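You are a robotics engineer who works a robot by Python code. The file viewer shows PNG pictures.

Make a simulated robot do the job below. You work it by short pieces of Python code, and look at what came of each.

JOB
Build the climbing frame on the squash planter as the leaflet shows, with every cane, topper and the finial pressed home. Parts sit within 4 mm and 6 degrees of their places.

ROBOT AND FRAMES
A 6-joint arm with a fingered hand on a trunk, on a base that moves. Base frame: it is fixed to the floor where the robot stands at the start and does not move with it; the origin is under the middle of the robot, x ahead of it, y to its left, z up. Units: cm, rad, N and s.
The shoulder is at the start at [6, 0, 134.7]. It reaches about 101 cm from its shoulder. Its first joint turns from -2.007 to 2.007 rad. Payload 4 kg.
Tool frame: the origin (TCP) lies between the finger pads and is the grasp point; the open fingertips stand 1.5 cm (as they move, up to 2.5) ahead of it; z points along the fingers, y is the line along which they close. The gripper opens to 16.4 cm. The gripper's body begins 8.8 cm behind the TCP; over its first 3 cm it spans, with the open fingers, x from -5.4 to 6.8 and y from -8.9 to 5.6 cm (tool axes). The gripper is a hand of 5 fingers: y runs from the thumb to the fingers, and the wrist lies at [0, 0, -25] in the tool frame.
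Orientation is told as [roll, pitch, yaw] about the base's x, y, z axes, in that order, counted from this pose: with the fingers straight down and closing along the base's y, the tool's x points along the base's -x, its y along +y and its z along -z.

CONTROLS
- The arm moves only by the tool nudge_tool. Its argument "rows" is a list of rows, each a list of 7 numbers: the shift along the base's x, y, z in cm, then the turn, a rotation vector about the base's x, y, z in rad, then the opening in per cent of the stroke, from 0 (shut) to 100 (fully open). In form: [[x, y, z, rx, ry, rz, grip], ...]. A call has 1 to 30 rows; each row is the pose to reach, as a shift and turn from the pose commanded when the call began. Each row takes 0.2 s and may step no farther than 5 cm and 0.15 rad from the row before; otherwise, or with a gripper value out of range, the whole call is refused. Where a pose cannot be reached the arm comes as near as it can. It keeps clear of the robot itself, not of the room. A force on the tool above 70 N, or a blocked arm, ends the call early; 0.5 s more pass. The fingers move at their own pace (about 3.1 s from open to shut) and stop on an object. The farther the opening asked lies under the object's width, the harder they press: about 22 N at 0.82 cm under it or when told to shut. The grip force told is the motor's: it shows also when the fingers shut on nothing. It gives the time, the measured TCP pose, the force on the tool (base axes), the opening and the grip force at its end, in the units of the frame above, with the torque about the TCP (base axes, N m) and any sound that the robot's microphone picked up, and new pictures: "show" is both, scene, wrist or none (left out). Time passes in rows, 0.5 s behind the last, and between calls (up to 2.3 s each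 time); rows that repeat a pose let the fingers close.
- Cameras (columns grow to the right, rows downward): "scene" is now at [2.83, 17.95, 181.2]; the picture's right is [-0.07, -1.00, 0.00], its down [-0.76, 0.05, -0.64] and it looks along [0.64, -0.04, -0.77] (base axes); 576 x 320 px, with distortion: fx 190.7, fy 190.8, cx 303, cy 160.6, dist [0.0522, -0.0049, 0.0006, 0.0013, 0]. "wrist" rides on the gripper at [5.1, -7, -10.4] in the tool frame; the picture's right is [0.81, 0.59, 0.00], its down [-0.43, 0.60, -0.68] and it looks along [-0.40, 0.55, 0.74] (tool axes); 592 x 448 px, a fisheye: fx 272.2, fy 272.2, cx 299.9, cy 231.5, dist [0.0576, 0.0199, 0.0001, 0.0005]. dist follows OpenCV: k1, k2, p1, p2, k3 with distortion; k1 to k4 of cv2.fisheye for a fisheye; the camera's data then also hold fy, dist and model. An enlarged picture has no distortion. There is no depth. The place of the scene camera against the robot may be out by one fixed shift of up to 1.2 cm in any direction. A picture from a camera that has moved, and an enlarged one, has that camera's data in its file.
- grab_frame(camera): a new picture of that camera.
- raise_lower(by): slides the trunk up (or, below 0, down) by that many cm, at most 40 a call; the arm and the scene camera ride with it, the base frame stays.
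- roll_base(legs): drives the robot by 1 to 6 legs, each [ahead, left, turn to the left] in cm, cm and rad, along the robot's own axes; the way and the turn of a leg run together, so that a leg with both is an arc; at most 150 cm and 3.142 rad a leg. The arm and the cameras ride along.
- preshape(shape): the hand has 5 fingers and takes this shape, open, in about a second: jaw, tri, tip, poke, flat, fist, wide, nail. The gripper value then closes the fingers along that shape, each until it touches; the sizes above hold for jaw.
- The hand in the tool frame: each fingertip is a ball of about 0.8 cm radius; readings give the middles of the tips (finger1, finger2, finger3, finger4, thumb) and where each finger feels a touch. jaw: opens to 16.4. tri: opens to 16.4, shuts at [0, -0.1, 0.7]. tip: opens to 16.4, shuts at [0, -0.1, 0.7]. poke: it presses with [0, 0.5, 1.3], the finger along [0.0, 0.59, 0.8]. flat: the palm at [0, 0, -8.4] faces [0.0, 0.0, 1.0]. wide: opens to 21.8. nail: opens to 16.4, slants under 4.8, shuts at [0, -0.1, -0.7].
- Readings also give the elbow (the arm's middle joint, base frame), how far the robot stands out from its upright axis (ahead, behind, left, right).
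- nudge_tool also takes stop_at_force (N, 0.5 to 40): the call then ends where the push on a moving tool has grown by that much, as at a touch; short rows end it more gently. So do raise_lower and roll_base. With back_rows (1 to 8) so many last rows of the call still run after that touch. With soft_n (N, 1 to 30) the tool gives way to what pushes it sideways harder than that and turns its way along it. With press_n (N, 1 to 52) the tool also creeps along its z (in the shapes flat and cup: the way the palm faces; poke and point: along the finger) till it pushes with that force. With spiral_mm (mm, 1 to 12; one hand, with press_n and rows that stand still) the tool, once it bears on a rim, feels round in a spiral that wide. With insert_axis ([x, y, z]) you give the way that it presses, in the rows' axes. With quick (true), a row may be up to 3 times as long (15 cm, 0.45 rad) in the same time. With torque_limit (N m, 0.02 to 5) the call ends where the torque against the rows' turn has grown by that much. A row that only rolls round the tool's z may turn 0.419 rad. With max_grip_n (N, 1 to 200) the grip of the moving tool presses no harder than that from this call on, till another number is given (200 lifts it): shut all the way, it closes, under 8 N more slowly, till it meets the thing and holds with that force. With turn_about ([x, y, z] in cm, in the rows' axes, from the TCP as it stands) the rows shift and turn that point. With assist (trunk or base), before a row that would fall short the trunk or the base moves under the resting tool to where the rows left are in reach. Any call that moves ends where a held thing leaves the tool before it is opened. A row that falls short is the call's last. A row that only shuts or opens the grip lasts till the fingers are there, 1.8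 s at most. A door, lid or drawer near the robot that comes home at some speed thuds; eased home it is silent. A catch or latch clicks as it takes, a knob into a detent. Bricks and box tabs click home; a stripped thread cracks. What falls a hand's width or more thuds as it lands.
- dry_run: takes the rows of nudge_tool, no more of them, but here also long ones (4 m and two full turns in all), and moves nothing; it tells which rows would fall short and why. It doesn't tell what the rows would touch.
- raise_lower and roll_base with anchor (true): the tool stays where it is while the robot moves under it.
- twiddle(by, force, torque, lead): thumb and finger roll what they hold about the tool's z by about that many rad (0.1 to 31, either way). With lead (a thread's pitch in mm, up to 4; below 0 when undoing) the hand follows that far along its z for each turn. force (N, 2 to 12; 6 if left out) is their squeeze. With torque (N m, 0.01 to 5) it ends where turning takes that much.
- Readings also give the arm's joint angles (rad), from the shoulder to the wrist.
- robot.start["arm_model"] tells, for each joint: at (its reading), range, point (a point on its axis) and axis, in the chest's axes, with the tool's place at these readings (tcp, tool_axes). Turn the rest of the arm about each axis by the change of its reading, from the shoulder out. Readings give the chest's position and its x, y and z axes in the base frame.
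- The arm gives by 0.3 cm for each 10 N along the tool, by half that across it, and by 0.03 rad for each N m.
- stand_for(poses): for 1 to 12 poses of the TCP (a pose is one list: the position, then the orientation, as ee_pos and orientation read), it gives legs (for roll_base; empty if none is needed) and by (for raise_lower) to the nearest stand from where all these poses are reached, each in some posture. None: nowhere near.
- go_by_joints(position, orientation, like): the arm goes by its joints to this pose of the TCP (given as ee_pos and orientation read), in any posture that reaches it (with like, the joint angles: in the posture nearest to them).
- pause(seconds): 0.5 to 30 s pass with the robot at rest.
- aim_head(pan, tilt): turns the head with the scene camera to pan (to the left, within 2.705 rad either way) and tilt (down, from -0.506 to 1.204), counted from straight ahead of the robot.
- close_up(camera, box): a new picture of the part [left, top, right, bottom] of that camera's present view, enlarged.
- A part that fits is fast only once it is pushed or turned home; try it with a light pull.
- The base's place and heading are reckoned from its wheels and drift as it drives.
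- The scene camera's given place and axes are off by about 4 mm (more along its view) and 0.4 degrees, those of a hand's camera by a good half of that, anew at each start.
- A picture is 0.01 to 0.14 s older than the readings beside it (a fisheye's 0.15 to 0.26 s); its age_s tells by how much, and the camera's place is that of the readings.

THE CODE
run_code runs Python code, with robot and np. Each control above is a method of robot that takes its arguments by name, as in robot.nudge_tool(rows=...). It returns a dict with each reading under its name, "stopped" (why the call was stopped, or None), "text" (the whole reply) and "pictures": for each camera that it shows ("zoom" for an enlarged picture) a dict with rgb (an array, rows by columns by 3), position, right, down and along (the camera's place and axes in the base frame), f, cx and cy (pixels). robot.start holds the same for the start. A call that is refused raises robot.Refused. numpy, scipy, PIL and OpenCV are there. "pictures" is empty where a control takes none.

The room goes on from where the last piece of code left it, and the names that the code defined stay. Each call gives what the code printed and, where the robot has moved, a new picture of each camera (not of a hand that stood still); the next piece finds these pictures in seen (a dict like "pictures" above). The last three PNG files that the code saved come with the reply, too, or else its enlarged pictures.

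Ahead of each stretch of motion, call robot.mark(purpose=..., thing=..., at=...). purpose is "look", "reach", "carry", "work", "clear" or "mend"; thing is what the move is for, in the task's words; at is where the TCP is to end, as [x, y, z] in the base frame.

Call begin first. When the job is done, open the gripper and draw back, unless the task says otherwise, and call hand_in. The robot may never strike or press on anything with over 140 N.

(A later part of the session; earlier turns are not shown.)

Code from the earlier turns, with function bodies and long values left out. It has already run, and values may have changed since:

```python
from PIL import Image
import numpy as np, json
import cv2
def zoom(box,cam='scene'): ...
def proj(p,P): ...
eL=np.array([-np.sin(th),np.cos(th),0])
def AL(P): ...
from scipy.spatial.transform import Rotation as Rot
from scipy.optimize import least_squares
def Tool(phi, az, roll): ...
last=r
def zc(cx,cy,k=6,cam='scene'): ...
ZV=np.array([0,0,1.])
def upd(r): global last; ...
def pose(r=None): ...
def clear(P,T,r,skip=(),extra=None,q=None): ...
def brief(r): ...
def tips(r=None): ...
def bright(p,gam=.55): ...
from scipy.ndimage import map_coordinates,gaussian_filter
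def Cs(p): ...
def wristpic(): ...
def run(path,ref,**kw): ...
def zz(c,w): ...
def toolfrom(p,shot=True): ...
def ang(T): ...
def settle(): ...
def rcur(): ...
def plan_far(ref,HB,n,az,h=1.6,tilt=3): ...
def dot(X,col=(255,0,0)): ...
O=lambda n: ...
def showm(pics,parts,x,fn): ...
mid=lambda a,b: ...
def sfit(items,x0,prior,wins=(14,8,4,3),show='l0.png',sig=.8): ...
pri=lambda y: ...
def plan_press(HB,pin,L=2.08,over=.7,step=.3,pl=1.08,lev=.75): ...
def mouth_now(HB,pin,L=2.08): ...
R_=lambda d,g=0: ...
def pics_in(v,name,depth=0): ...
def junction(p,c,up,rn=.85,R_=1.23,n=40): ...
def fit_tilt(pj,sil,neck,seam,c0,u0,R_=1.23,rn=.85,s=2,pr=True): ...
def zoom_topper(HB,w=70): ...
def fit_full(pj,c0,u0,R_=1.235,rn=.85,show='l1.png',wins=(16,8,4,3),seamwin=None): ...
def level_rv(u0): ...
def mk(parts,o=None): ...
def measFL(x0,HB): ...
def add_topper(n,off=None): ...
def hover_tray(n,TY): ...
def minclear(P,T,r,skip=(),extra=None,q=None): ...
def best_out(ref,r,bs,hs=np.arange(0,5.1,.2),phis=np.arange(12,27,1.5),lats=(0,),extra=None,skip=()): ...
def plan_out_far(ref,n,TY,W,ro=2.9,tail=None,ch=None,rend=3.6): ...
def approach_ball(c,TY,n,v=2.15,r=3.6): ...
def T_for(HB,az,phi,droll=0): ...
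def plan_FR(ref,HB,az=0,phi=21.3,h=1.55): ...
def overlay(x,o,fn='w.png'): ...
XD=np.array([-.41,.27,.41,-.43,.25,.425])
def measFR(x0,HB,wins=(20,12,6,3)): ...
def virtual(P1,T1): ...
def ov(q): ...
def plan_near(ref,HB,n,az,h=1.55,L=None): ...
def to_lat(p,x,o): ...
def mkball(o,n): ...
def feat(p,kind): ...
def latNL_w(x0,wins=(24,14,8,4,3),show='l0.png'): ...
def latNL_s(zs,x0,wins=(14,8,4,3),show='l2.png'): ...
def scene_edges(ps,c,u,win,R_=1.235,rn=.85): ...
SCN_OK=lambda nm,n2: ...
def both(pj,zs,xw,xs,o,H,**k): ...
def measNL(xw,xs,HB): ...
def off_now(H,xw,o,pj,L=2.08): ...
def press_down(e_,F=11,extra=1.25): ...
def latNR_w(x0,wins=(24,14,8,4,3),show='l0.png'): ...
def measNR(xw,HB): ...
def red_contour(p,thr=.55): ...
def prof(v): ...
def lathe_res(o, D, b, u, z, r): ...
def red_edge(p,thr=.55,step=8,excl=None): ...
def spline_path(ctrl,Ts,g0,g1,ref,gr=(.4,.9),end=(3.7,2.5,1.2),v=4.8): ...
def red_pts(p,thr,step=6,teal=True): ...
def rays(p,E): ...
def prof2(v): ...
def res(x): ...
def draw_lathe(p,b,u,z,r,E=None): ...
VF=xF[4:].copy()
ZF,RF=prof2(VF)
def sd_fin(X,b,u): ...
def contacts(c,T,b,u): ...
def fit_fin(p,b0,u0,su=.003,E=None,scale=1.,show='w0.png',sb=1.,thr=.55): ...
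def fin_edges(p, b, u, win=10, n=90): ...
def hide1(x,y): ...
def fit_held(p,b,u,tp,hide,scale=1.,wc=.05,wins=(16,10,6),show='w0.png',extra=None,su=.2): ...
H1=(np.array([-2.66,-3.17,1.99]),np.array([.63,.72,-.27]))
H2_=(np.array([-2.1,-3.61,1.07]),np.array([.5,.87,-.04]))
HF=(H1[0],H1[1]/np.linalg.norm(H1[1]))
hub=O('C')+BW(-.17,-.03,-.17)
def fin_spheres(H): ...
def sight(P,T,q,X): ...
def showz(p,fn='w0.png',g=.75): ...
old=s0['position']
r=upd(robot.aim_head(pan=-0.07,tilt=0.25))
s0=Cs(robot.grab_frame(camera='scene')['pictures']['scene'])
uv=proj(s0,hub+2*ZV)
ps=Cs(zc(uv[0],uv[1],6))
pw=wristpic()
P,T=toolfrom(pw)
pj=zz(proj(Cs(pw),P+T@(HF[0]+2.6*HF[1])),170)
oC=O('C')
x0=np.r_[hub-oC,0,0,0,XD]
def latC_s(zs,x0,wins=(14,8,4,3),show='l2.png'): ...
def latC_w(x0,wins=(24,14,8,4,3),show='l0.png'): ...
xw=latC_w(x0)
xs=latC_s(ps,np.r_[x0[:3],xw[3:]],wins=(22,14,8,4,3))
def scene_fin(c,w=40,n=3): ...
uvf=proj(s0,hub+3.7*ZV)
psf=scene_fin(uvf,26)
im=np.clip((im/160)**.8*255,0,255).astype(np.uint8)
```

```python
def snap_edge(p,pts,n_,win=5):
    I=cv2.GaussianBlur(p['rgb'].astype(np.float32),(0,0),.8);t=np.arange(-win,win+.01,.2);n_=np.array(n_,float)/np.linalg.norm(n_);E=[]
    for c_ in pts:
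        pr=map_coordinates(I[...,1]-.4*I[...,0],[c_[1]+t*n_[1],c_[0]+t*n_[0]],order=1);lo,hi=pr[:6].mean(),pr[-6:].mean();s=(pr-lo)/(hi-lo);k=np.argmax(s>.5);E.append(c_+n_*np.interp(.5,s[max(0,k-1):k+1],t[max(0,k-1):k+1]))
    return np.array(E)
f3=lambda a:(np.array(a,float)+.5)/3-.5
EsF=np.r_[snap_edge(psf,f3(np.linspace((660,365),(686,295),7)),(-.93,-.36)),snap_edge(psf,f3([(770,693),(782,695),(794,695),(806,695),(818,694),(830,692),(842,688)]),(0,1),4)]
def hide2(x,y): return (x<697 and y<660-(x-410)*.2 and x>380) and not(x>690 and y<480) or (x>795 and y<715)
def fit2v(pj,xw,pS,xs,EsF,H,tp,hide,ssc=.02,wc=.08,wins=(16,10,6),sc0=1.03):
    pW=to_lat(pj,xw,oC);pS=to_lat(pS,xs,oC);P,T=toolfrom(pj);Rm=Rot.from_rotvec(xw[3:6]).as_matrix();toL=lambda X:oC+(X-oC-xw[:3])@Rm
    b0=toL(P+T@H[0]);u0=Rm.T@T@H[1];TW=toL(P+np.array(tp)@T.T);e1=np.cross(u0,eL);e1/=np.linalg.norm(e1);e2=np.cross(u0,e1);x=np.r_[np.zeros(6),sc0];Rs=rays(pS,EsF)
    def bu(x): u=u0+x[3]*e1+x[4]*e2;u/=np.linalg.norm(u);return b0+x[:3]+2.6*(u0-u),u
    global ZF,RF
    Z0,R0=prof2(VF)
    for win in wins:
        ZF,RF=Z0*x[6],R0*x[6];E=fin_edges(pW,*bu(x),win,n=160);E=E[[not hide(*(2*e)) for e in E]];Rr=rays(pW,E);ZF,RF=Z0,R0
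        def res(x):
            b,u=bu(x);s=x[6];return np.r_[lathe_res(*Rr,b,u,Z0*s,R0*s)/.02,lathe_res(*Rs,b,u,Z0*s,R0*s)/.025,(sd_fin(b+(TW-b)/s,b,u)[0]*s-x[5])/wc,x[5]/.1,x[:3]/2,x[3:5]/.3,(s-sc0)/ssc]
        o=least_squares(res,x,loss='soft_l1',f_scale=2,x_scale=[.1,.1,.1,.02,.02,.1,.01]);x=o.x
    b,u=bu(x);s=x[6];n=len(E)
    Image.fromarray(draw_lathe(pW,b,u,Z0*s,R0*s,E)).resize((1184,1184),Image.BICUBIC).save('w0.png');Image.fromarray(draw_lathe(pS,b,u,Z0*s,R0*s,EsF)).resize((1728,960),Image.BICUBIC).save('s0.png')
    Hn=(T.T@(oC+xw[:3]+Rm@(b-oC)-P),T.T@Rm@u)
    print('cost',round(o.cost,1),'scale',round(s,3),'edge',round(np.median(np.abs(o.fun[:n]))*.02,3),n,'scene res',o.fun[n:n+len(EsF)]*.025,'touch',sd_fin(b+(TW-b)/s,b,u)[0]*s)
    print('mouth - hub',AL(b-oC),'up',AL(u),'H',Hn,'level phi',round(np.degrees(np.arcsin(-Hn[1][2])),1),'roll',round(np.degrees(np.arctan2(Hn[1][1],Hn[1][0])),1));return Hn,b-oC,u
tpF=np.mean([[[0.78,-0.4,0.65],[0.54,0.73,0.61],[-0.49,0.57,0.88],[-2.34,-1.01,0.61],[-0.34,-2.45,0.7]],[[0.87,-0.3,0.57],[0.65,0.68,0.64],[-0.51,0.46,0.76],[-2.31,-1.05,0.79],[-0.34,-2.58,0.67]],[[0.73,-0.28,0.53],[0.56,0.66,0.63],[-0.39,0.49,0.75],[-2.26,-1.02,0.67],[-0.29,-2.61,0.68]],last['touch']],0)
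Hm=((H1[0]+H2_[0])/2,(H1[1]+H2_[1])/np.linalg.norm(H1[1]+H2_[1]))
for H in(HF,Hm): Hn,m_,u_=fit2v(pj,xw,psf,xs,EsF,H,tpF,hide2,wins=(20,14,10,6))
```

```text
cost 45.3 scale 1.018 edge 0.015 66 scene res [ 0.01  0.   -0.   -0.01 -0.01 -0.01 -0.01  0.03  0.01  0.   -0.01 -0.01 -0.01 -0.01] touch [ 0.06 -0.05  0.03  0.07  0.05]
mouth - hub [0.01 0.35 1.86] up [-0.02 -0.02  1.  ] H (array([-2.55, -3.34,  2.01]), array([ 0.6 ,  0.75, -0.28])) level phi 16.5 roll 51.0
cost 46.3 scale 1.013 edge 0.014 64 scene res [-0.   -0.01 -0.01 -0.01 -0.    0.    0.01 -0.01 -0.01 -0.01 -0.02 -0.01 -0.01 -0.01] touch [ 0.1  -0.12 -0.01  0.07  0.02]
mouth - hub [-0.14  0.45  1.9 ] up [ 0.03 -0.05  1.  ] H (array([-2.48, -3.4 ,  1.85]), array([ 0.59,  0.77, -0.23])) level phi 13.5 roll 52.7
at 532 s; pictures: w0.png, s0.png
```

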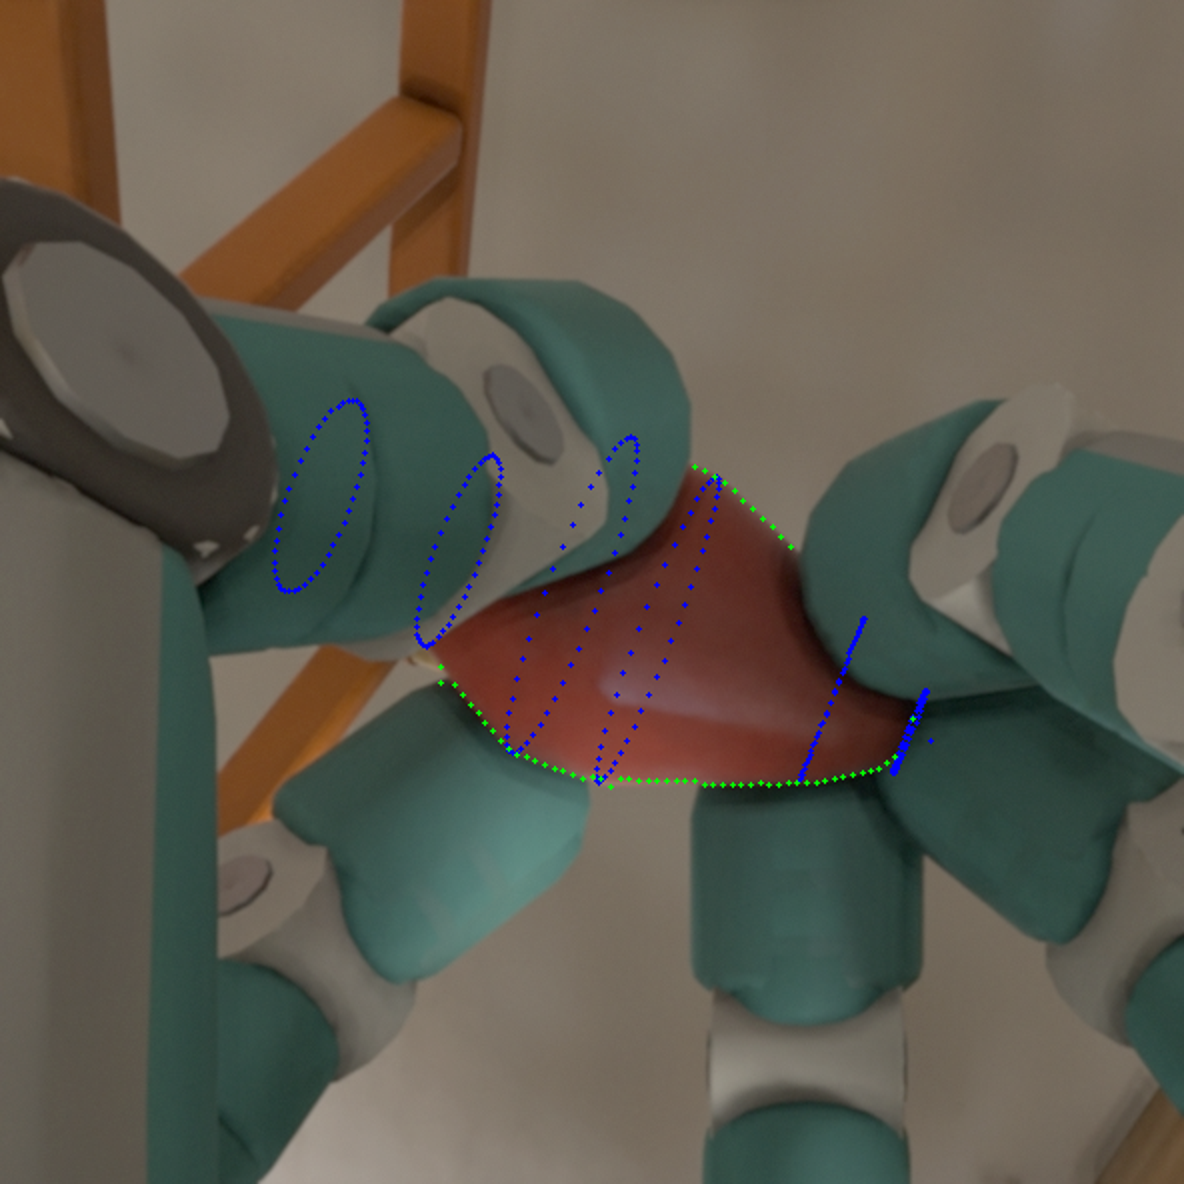

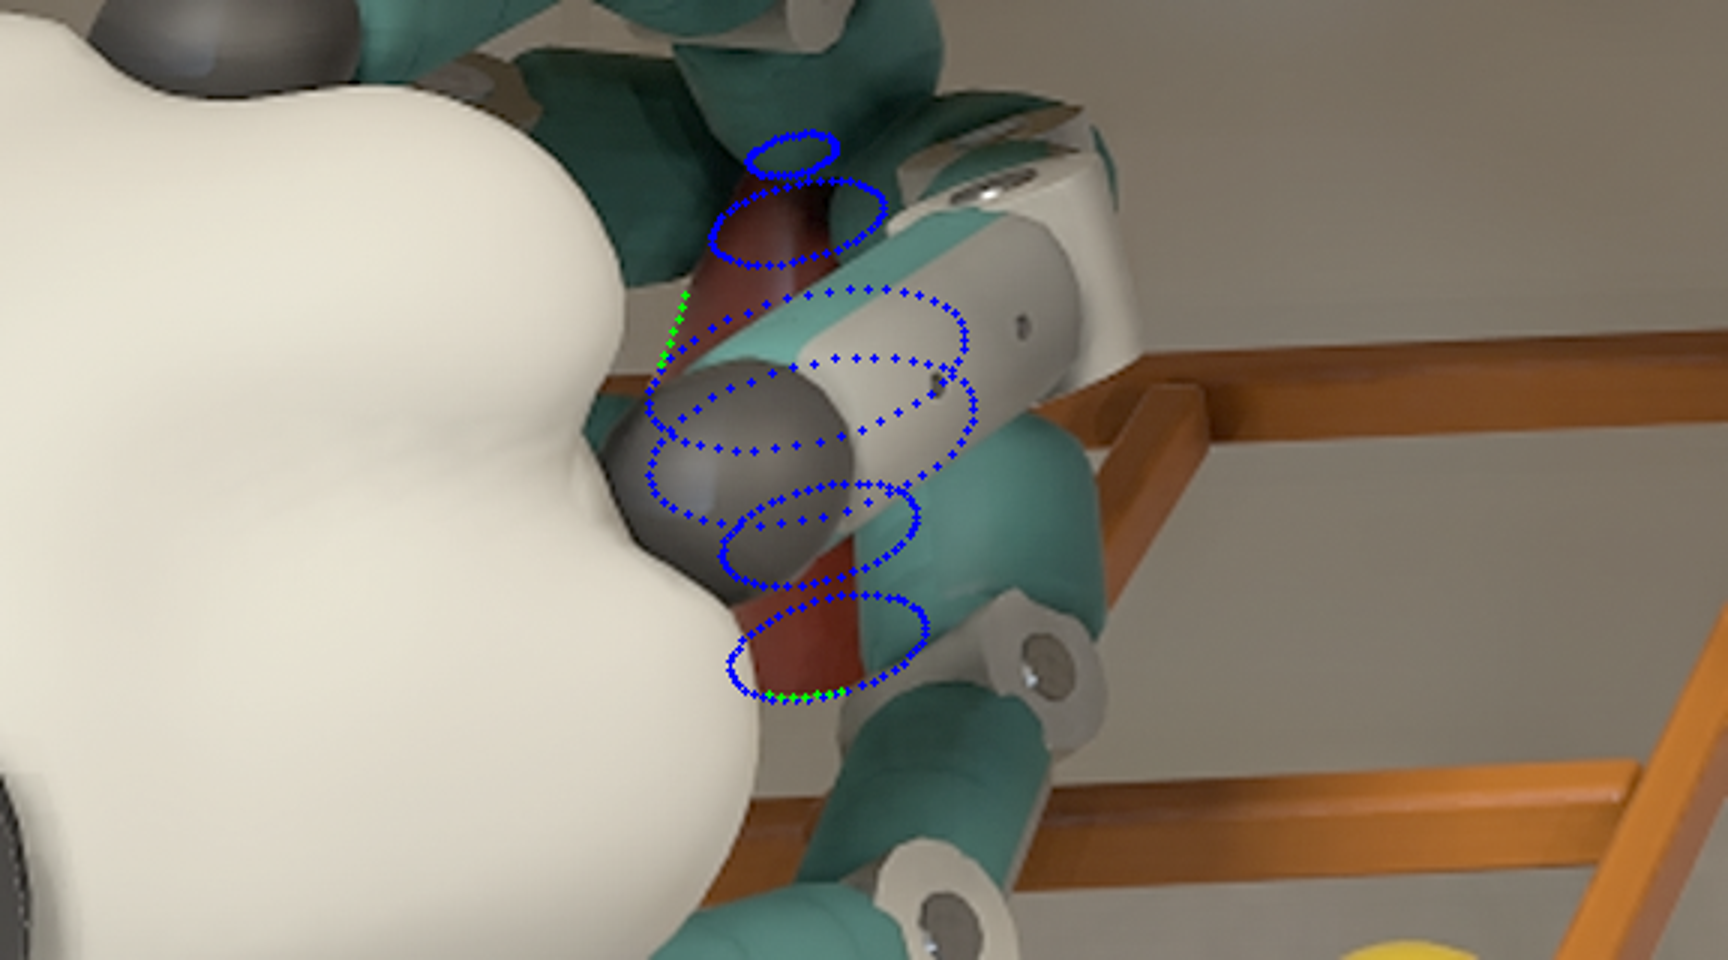

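```python
robot.mark(purpose='look',thing='red finial over the hub pin',at=[float(v) for v in pose()[0]])
old=s0['position'];psf1,xs1,EsF1=psf,xs,EsF
r=upd(robot.aim_head(pan=-0.40,tilt=0.36));settle()
s0=Cs(robot.grab_frame(camera='scene')['pictures']['scene']);print(AL(s0['position']-old));uv=proj(s0,hub+2*ZV);print(uv);ps=Cs(zc(uv[0],uv[1],5))
xs=latC_s(ps,xs1,wins=(22,14,8,4,3));im=Image.open('l2.png');im.resize((im.width*3,im.height*3),Image.BICUBIC).save('l2.png')
uvf=proj(s0,hub+3.7*ZV);psf=scene_fin(uvf,32);im=psf['rgb'].astype(float);im=np.clip((im/160)**.8*255,0,255).astype(np.uint8)
Image.fromarray(im).resize((1728,960),Image.BICUBIC).save('s0.png')
```

```text
[-1.31 -3.57 -1.24]
[107.   244.75]
scene [-0.4  -0.06 -0.19] [-0.5  -0.11  0.64] 0.24 [0.07 0.09 0.07 0.   0.   0.  ]
at 533 s; pictures: scene, wrist, l2.png, s0.png
```

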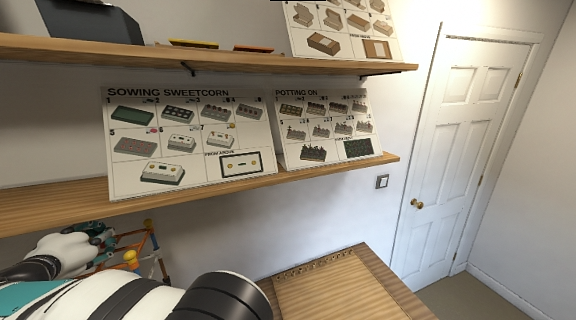

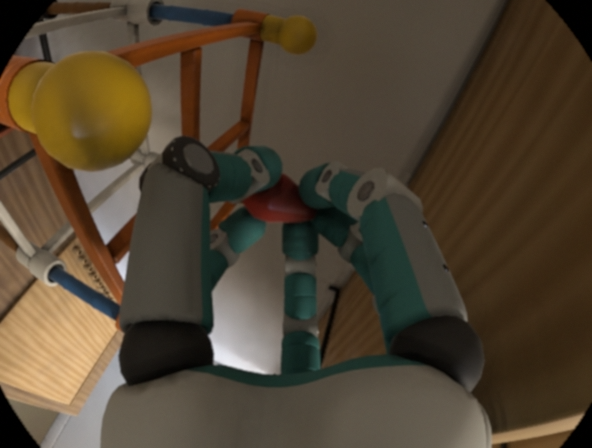

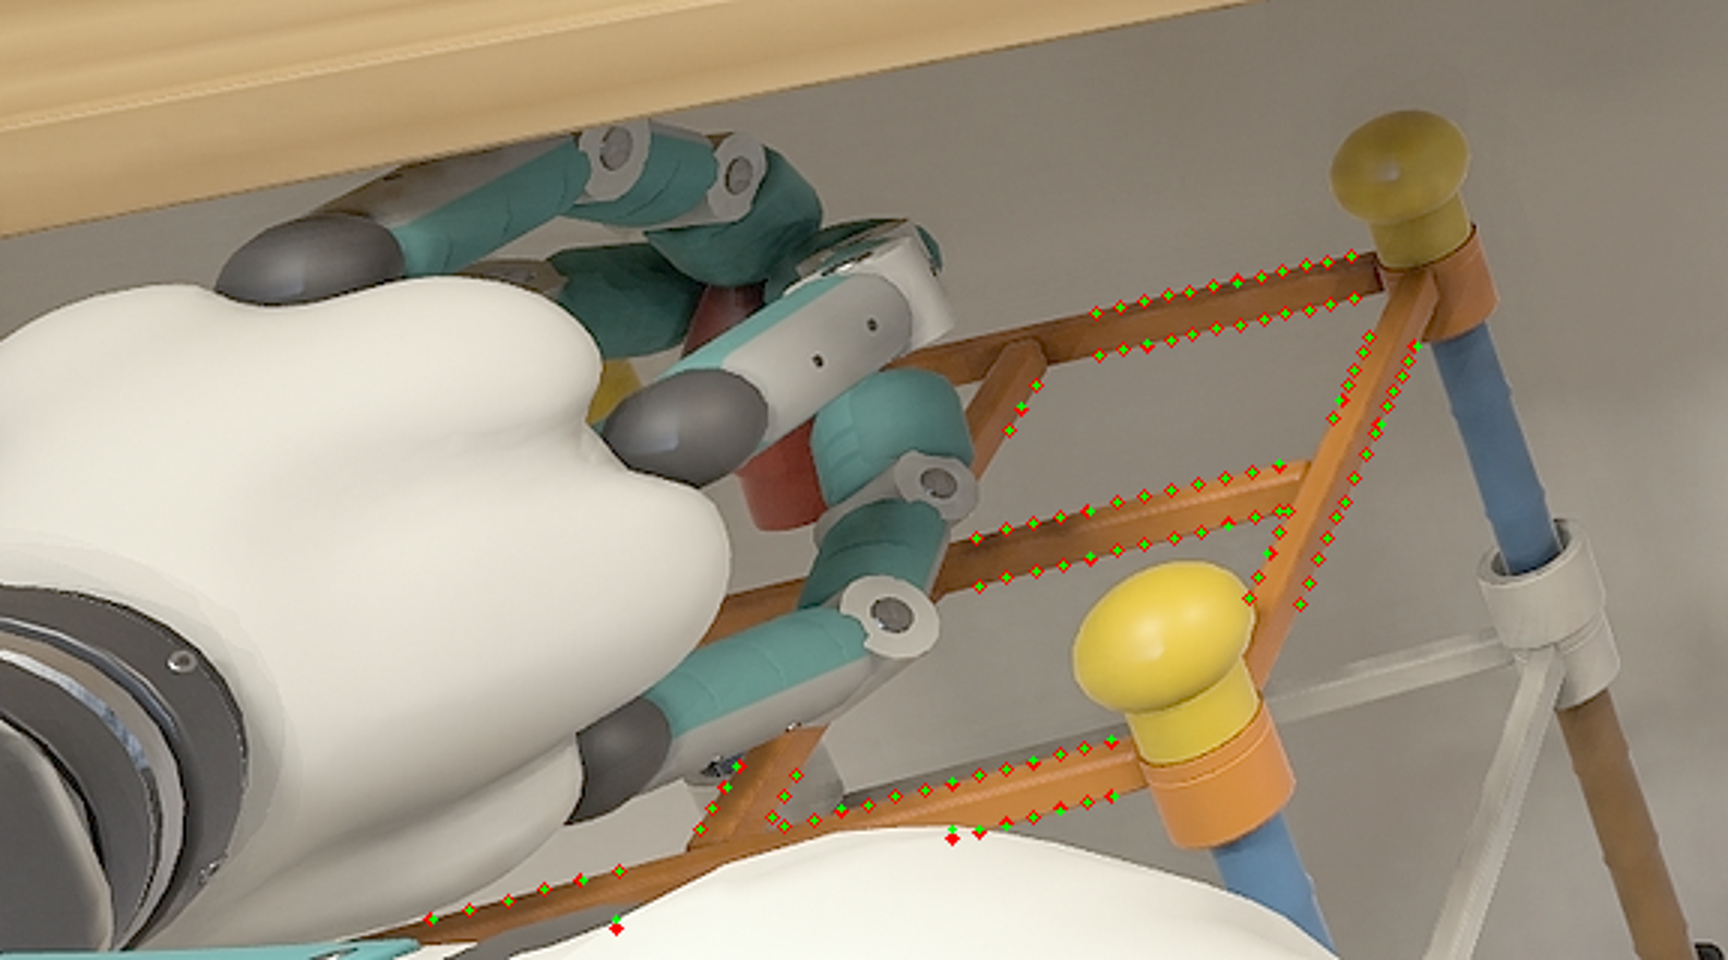

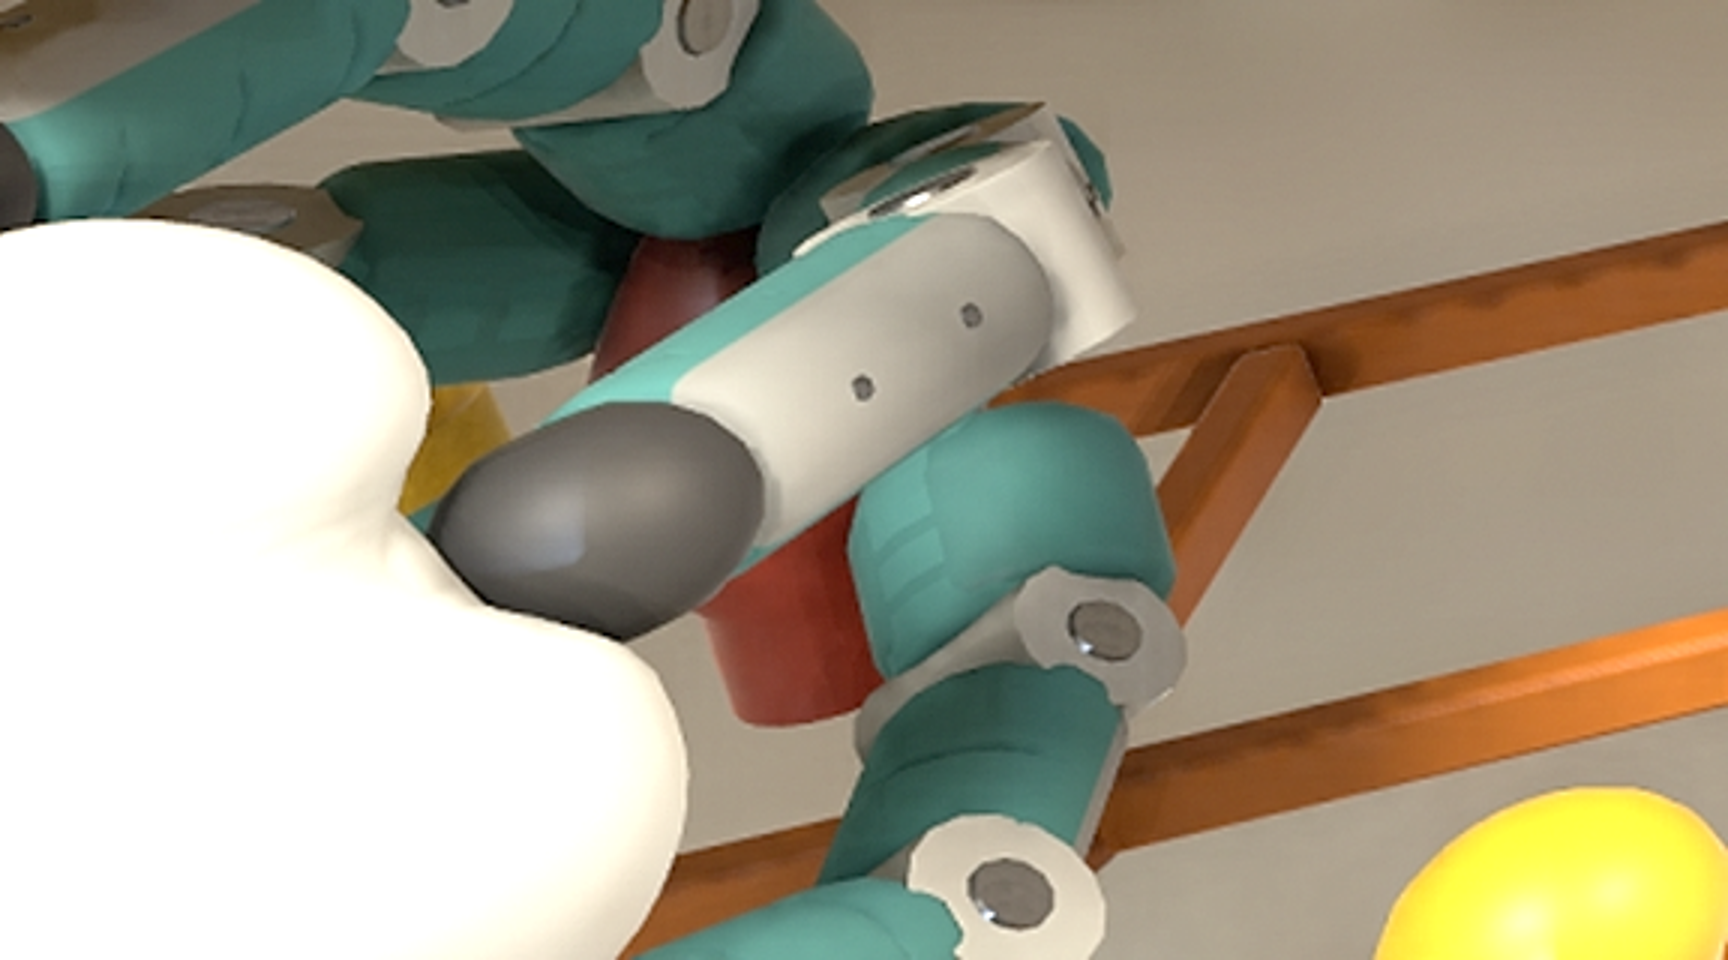

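```python
EsF=np.r_[snap_edge(psf,f3(np.linspace((711,632),(731,700),7)),(-.96,.28),4),snap_edge(psf,f3([(750,722),(765,725),(780,726),(795,725),(810,723),(825,719),(840,715)]),(0.1,1),4)]
def lathe_gap(o,D,b,u,z,r):
    # exact-ish signed gap: the largest overlap of each ray with the stack of discs, measured in the disc's plane and scaled to the slope
    t0=(b+2.5*u-o)@D.T;lo,hi=t0-3.5,t0+3.5
    Pz=np.r_[0,z];Pr=np.r_[0,r]
    def f(t):
        X=o+t[...,None]*D[:,None]-b;zz_=X@u;rho=np.linalg.norm(X-zz_[...,None]*u,axis=-1);d=np.full(rho.shape,9.)
        for i in range(len(Pz)-1):
            a=np.array([Pz[i],Pr[i]]);v=np.array([Pz[i+1],Pr[i+1]])-a;s=np.clip(((zz_-a[0])*v[0]+(rho-a[1])*v[1])/(v@v+1e-12),0,1);d=np.minimum(d,np.hypot(zz_-a[0]-s*v[0],rho-a[1]-s*v[1]))
        return np.where((zz_>0)&(zz_<z[-1])&(rho<np.interp(zz_,z,r)),-d,d)
    t=t0[:,None]+np.linspace(-3.5,3.5,141)[None]
    for w in(.06,.004,.0003):
        k=f(t).argmin(1);t=t[np.arange(len(t)),k][:,None]+np.linspace(-w,w,31)[None]
    return f(t).min(1)
def hide3(x,y): return hide2(x,y) or x>865 or (x<452 and y>672)
def fit3v(pj,xw,views,H,tp,hide,ssc=.02,wc=.08,wins=(12,8,5),sc0=1.02,ws=.02):
    pW=to_lat(pj,xw,oC);VS=[(to_lat(p,x_,oC),E_) for p,x_,E_ in views];P,T=toolfrom(pj);Rm=Rot.from_rotvec(xw[3:6]).as_matrix();toL=lambda X:oC+(X-oC-xw[:3])@Rm
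    b0=toL(P+T@H[0]);u0=Rm.T@T@H[1];TW=toL(P+np.array(tp)@T.T);e1=np.cross(u0,eL);e1/=np.linalg.norm(e1);e2=np.cross(u0,e1);x=np.r_[np.zeros(6),sc0];RS=[rays(p,E_) for p,E_ in VS]
    def bu(x): u=u0+x[3]*e1+x[4]*e2;u/=np.linalg.norm(u);return b0+x[:3]+2.6*(u0-u),u
    global ZF,RF
    Z0,R0=prof2(VF)
    for win in wins:
        ZF,RF=Z0*x[6],R0*x[6];E=fin_edges(pW,*bu(x),win,n=160);E=E[[not hide(*(2*e)) for e in E]];Rr=rays(pW,E);ZF,RF=Z0,R0
        def res(x):
            b,u=bu(x);s=x[6];return np.r_[lathe_gap(*Rr,b,u,Z0*s,R0*s)/.02,np.concatenate([np.zeros(0)]+[lathe_gap(*R_s,b,u,Z0*s,R0*s)/ws for R_s in RS]),(sd_fin(b+(TW-b)/s,b,u)[0]*s-x[5])/wc,x[5]/.1,x[:3]/2,x[3:5]/.3,(s-sc0)/ssc]
        jac=lambda x:np.stack([(res(x+d)-res(x-d))/(2*d.sum()) for d in np.diag([.004,.004,.004,.001,.001,.004,.001])],1)
        o=least_squares(res,x,jac=jac,loss='soft_l1',f_scale=1.5,x_scale=[.1,.1,.1,.02,.02,.1,.01],max_nfev=25);x=o.x
    b,u=bu(x);s=x[6];n=len(E)
    Image.fromarray(draw_lathe(pW,b,u,Z0*s,R0*s,E)).resize((1184,1184),Image.BICUBIC).save('w0.png')
    if VS: Image.fromarray(draw_lathe(VS[-1][0],b,u,Z0*s,R0*s,VS[-1][1])).resize((1728,960),Image.BICUBIC).save('s0.png')
    Hn=(T.T@(oC+xw[:3]+Rm@(b-oC)-P),T.T@Rm@u)
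    print('cost',round(o.cost,1),'scale',round(s,3),'edge',round(np.median(np.abs(o.fun[:n]))*.02,3),n,'scene res',o.fun[n:-12]*ws,'touch',sd_fin(b+(TW-b)/s,b,u)[0]*s)
    print('mouth - hub',AL(b-oC),'up',AL(u),'H',Hn,'level phi',round(np.degrees(np.arcsin(-Hn[1][2])),1),'roll',round(np.degrees(np.arctan2(Hn[1][1],Hn[1][0])),1));return Hn,b-oC,u
xw=latC_w(xw,wins=(8,4,3),show='junk.png');pw=wristpic();P,T=toolfrom(pw);pj=zz(proj(Cs(pw),P+T@(HF[0]+2.6*HF[1])),170)
Hn1,m_,u_=fit3v(pj,xw,[(psf,xs,EsF)],Hn,tpF,hide3)
Hn,m_,u_=fit3v(pj,xw,[(psf1,xs1,EsF1),(psf,xs,EsF)],Hn,tpF,hide3)
```

```text
wrist [-0.06  0.09 -0.19] [-0.27  0.15  0.37] 0.25 [0.01 0.   0.01 0.   0.   0.  ]
cost 12.6 scale 1.014 edge 0.01 58 scene res [-0.02 -0.01 -0.    0.    0.01  0.01  0.02  0.   -0.   -0.   -0.01 -0.01 -0.01 -0.01] touch [ 0.05 -0.07  0.03  0.07  0.01]
mouth - hub [-0.06  0.4   1.89] up [-0.   -0.03  1.  ] H (array([-2.5 , -3.36,  1.92]), array([ 0.6 ,  0.75, -0.27])) level phi 15.4 roll 51.5
cost 14.1 scale 1.014 edge 0.011 58 scene res [ 0.   -0.   -0.01 -0.01 -0.   -0.    0.    0.   -0.01 -0.01 -0.01 -0.01 -0.01 -0.01 -0.02 -0.01  0.    0.    0.    0.01  0.01  0.    0.   -0.
 -0.   -0.   -0.   -0.  ] touch [ 0.09 -0.1  -0.01  0.07  0.03]
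mouth - hub [-0.07  0.41  1.89] up [ 0.01 -0.04  1.  ] H (array([-2.5 , -3.37,  1.92]), array([ 0.59,  0.76, -0.25])) level phi 14.7 roll 52.1
at 533 s; pictures: junk.png, w0.png, s0.png
```

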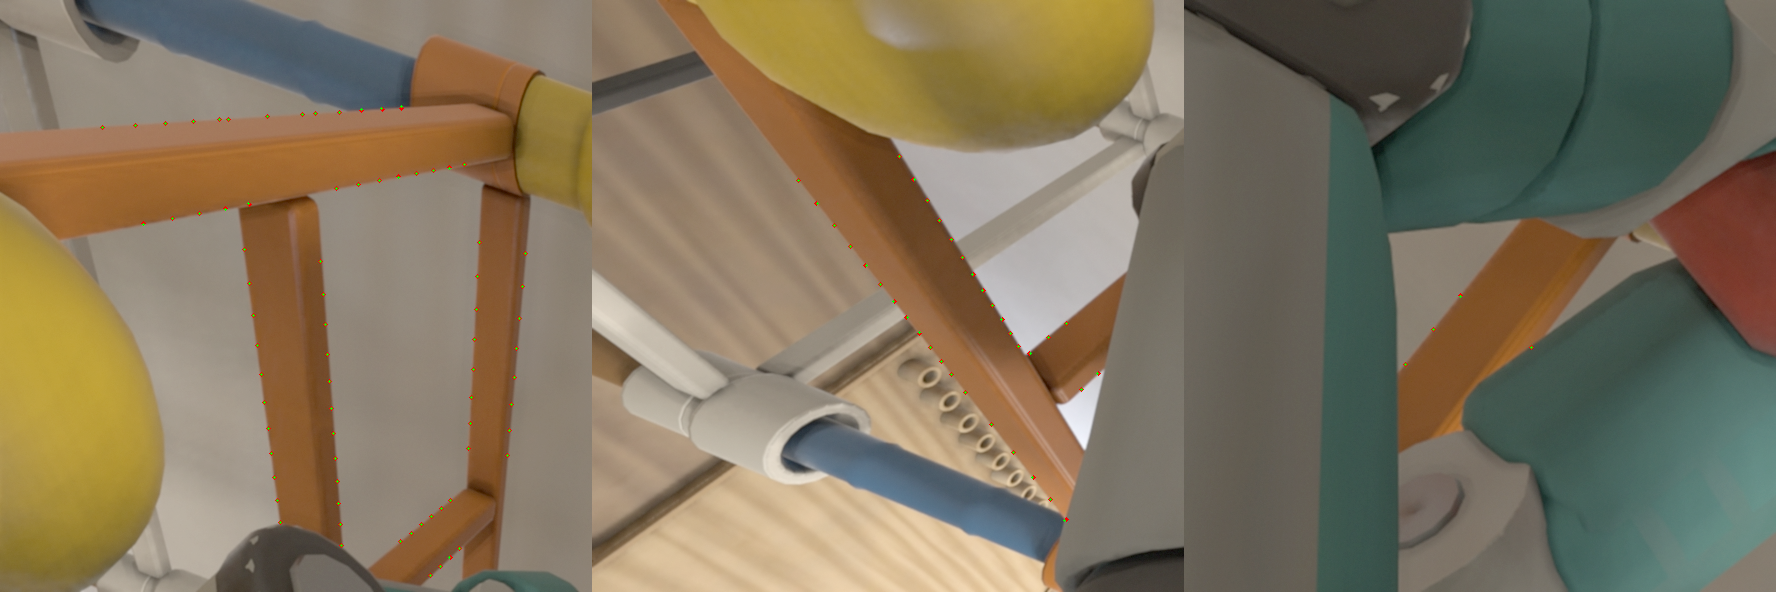

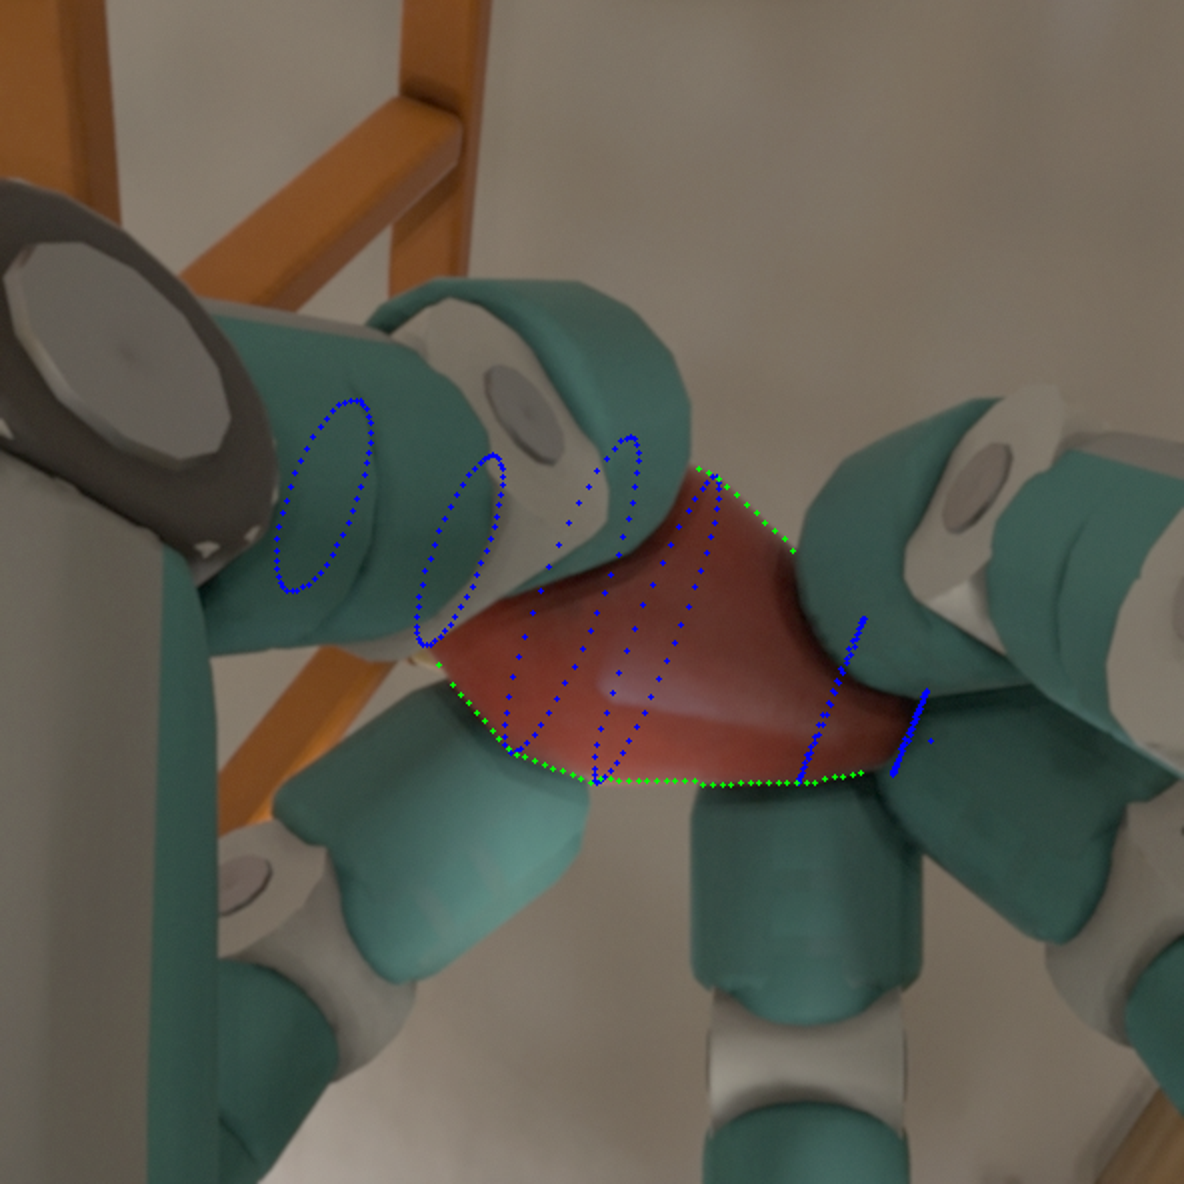

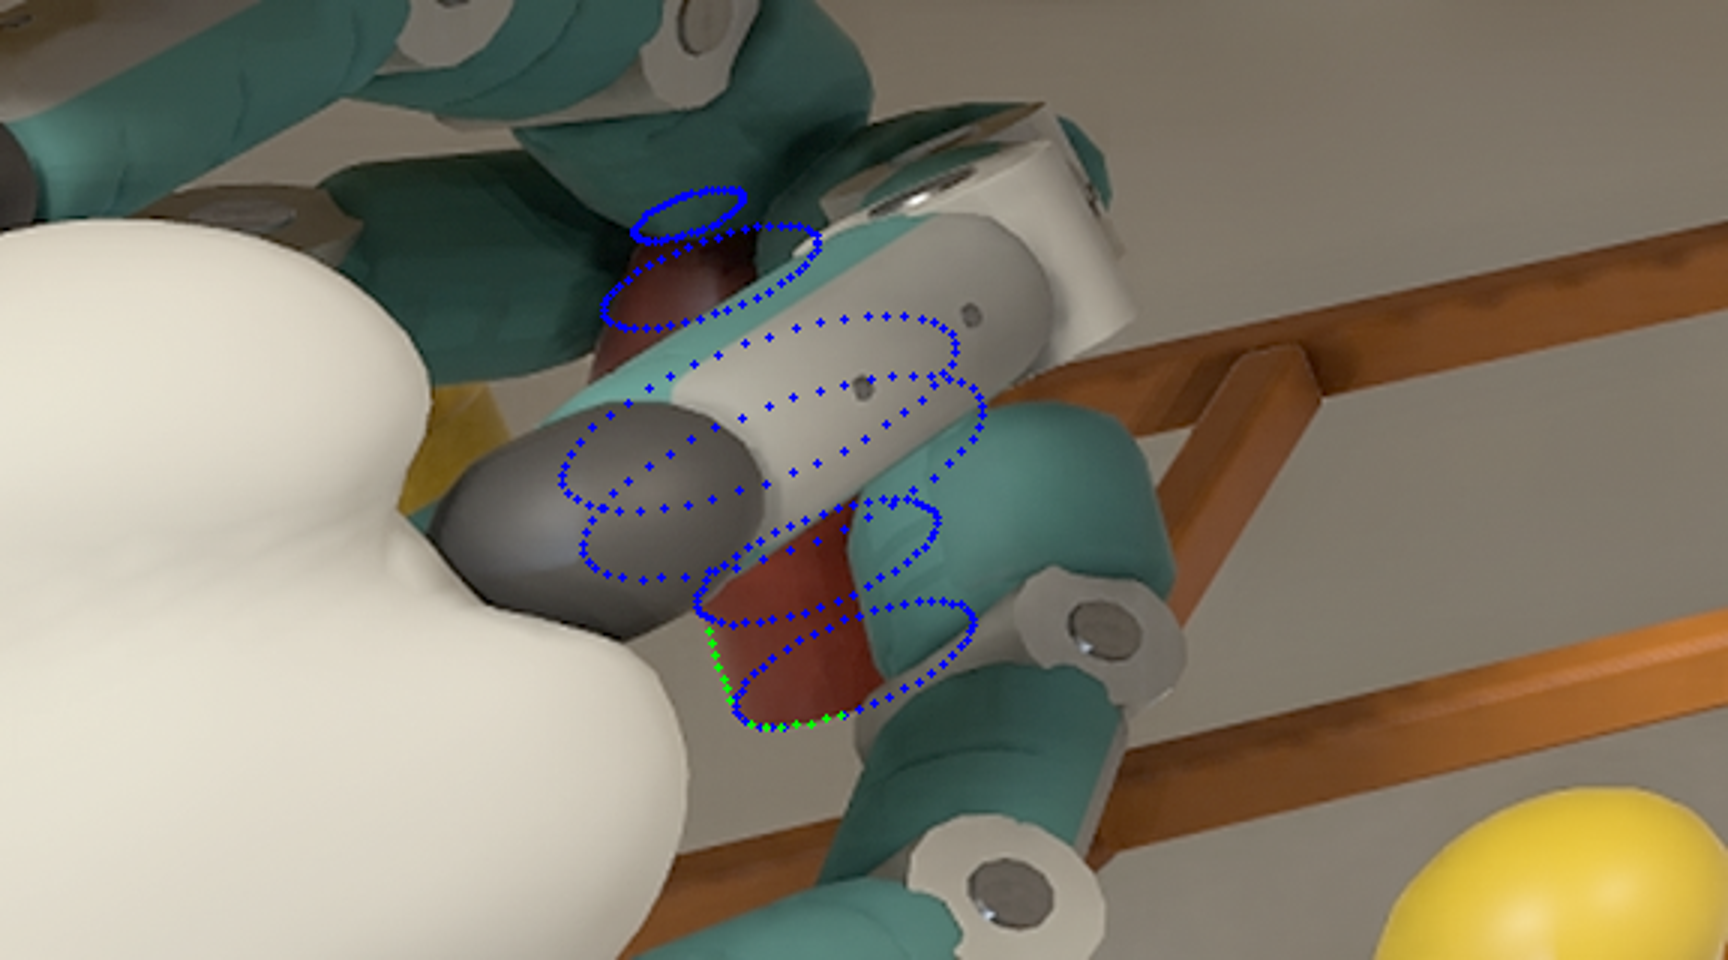

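```python
HF=((Hn[0]+Hn1[0])/2,(Hn[1]+Hn1[1])/np.linalg.norm(Hn[1]+Hn1[1]));rsF=np.array([1.4,1.35,1.15,2.8,3.0])
P,T=toolfrom(pj);print(ang(T),np.degrees(np.arctan2(T[2,1],T[2,0])),AL(P+T@HF[0]-oC-xw[:3]))
for az in(-6,-3,0):
  for phi in(15,16.5,18):
    o=[]
    for hh in(1.35,0,-.15):
        T1=Tool(phi,az,51.8);P1=oC+xw[:3]+hh*ZV-T1@HF[0]
        cl=clear(P1-xw[:3],T1,rsF,('shelf','LpC'));cl['shelf']=clear(P1,T1,rsF)['shelf'];o.append(sorted([(round(float(v),2),n) for n,v in cl.items()])[:3 if hh>0 else 2])
    print(az,phi,o)
```

```text
(np.float64(15.5), np.float64(-5.8)) 50.11374980825481 [-0.07  0.41  1.89]
-6 15 [[(1.11, 'tNL'), (1.21, 'shelf'), (1.31, 'Lb0')], [(0.09, 'Lb0'), (0.9, 'tNL')], [(-0.03, 'Lb0'), (0.9, 'tNL')]]
-6 16.5 [[(0.88, 'shelf'), (1.18, 'tNL'), (1.47, 'Lb0')], [(0.23, 'Lb0'), (0.92, 'tNL')], [(0.11, 'Lb0'), (0.91, 'tNL')]]
-6 18 [[(0.59, 'shelf'), (1.25, 'tNL'), (1.62, 'Lb0')], [(0.38, 'Lb0'), (0.95, 'tNL')], [(0.25, 'Lb0'), (0.93, 'tNL')]]
-3 15 [[(1.22, 'shelf'), (1.36, 'Lb0'), (1.37, 'tNL')], [(0.18, 'Lb0'), (1.26, 'tNL')], [(0.07, 'Lb0'), (1.23, 'Lc1')]]
-3 16.5 [[(0.89, 'shelf'), (1.43, 'tNL'), (1.52, 'Lb0')], [(0.32, 'Lb0'), (1.26, 'tNL')], [(0.21, 'Lb0'), (1.23, 'Lc1')]]
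-3 18 [[(0.59, 'shelf'), (1.5, 'tNL'), (1.67, 'Lb0')], [(0.47, 'Lb0'), (1.26, 'tNL')], [(0.35, 'Lb0'), (1.24, 'Lc1')]]
0 15 [[(1.22, 'shelf'), (1.43, 'Lb0'), (1.63, 'tNL')], [(0.3, 'Lb0'), (1.4, 'Lc1')], [(0.15, 'Lb0'), (1.25, 'Lc1')]]
0 16.5 [[(0.89, 'shelf'), (1.58, 'Lb0'), (1.67, 'tNL')], [(0.43, 'Lb0'), (1.4, 'Lc1')], [(0.32, 'Lb0'), (1.25, 'Lc1')]]
0 18 [[(0.59, 'shelf'), (1.71, 'tNL'), (1.74, 'Lb0')], [(0.57, 'Lb0'), (1.4, 'Lc1')], [(0.46, 'Lb0'), (1.26, 'Lc1')]]
at 533 s; pictures: none, as the robot has not moved
```

```python
ref=toolfrom(pj);T1=Tool(16.5,-4.5,51.8);P1=oC+xw[:3]+1.38*ZV-T1@HF[0]
path=[((ref[0]+P1)/2,Rot.from_rotvec(.5*Rot.from_matrix(T1@ref[1].T).as_rotvec()).as_matrix()@ref[1],0),(P1,T1,0)]
robot.mark(purpose='carry',thing='red finial',at=[float(v) for v in P1])
r=run(path,ref,stop_at_force=5);settle();tips()
xw=latC_w(xw,wins=(14,8,4,3));pw=wristpic();P,T=toolfrom(pw);pj=zz(proj(Cs(pw),P+T@(HF[0]+2.6*HF[1])),170)
print(ang(T),'mouth - hub',AL(P+T@HF[0]-oC-xw[:3]),'up',AL(T@HF[1]))
s0=Cs(robot.grab_frame(camera='scene')['pictures']['scene']);ps=Cs(zc(uv[0],uv[1],5));xs=latC_s(ps,xs,wins=(14,8,4,3))
psf=scene_fin(uvf,32);im=psf['rgb'].astype(float);im=np.clip((im/160)**.8*255,0,255).astype(np.uint8);Image.fromarray(im).resize((1728,960),Image.BICUBIC).save('s0.png')
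```

```text
t 534.1 stopped None tipsC [ 83.8   39.42 138.32] F(A,L,z) [-0.03 -0.76 -0.5 ] w 3.36 gf 12.2 q [-0.92  0.51  1.35  1.72 -0.96 -0.75]
    touch: [[0.76, -0.28, 0.62], [0.67, 0.74, 0.63], [-0.4, 0.53, 0.84], [-2.26, -1.01, 0.69], [-0.29, -2.61, 0.73]]
    joints allow a turn about the tool's z of: [3.665, -2.269]
r [1.4  1.35 1.04 2.74 3.03] rel(A,L,z) [array([0.22, 1.34, 0.34]), array([ 0.29, -0.02,  1.32]), array([-0.09, -1.01,  0.22]), array([-0.88, -1.53, -2.1 ]), array([-0.6 ,  1.96, -2.23])]
wrist [-0.22  0.09 -0.13] [-0.2   0.18  0.31] 0.25 [0.01 0.   0.01 0.   0.   0.  ]
(np.float64(16.6), np.float64(-4.6)) mouth - hub [-0.1  -0.03  1.32] up [ 0.03 -0.    1.  ]
scene [-0.46 -0.1  -0.15] [-0.67  0.07  0.75] 0.27 [0.08 0.09 0.08 0.   0.   0.  ]
at 535 s; pictures: scene, wrist, l0.png, l2.png, s0.png
```

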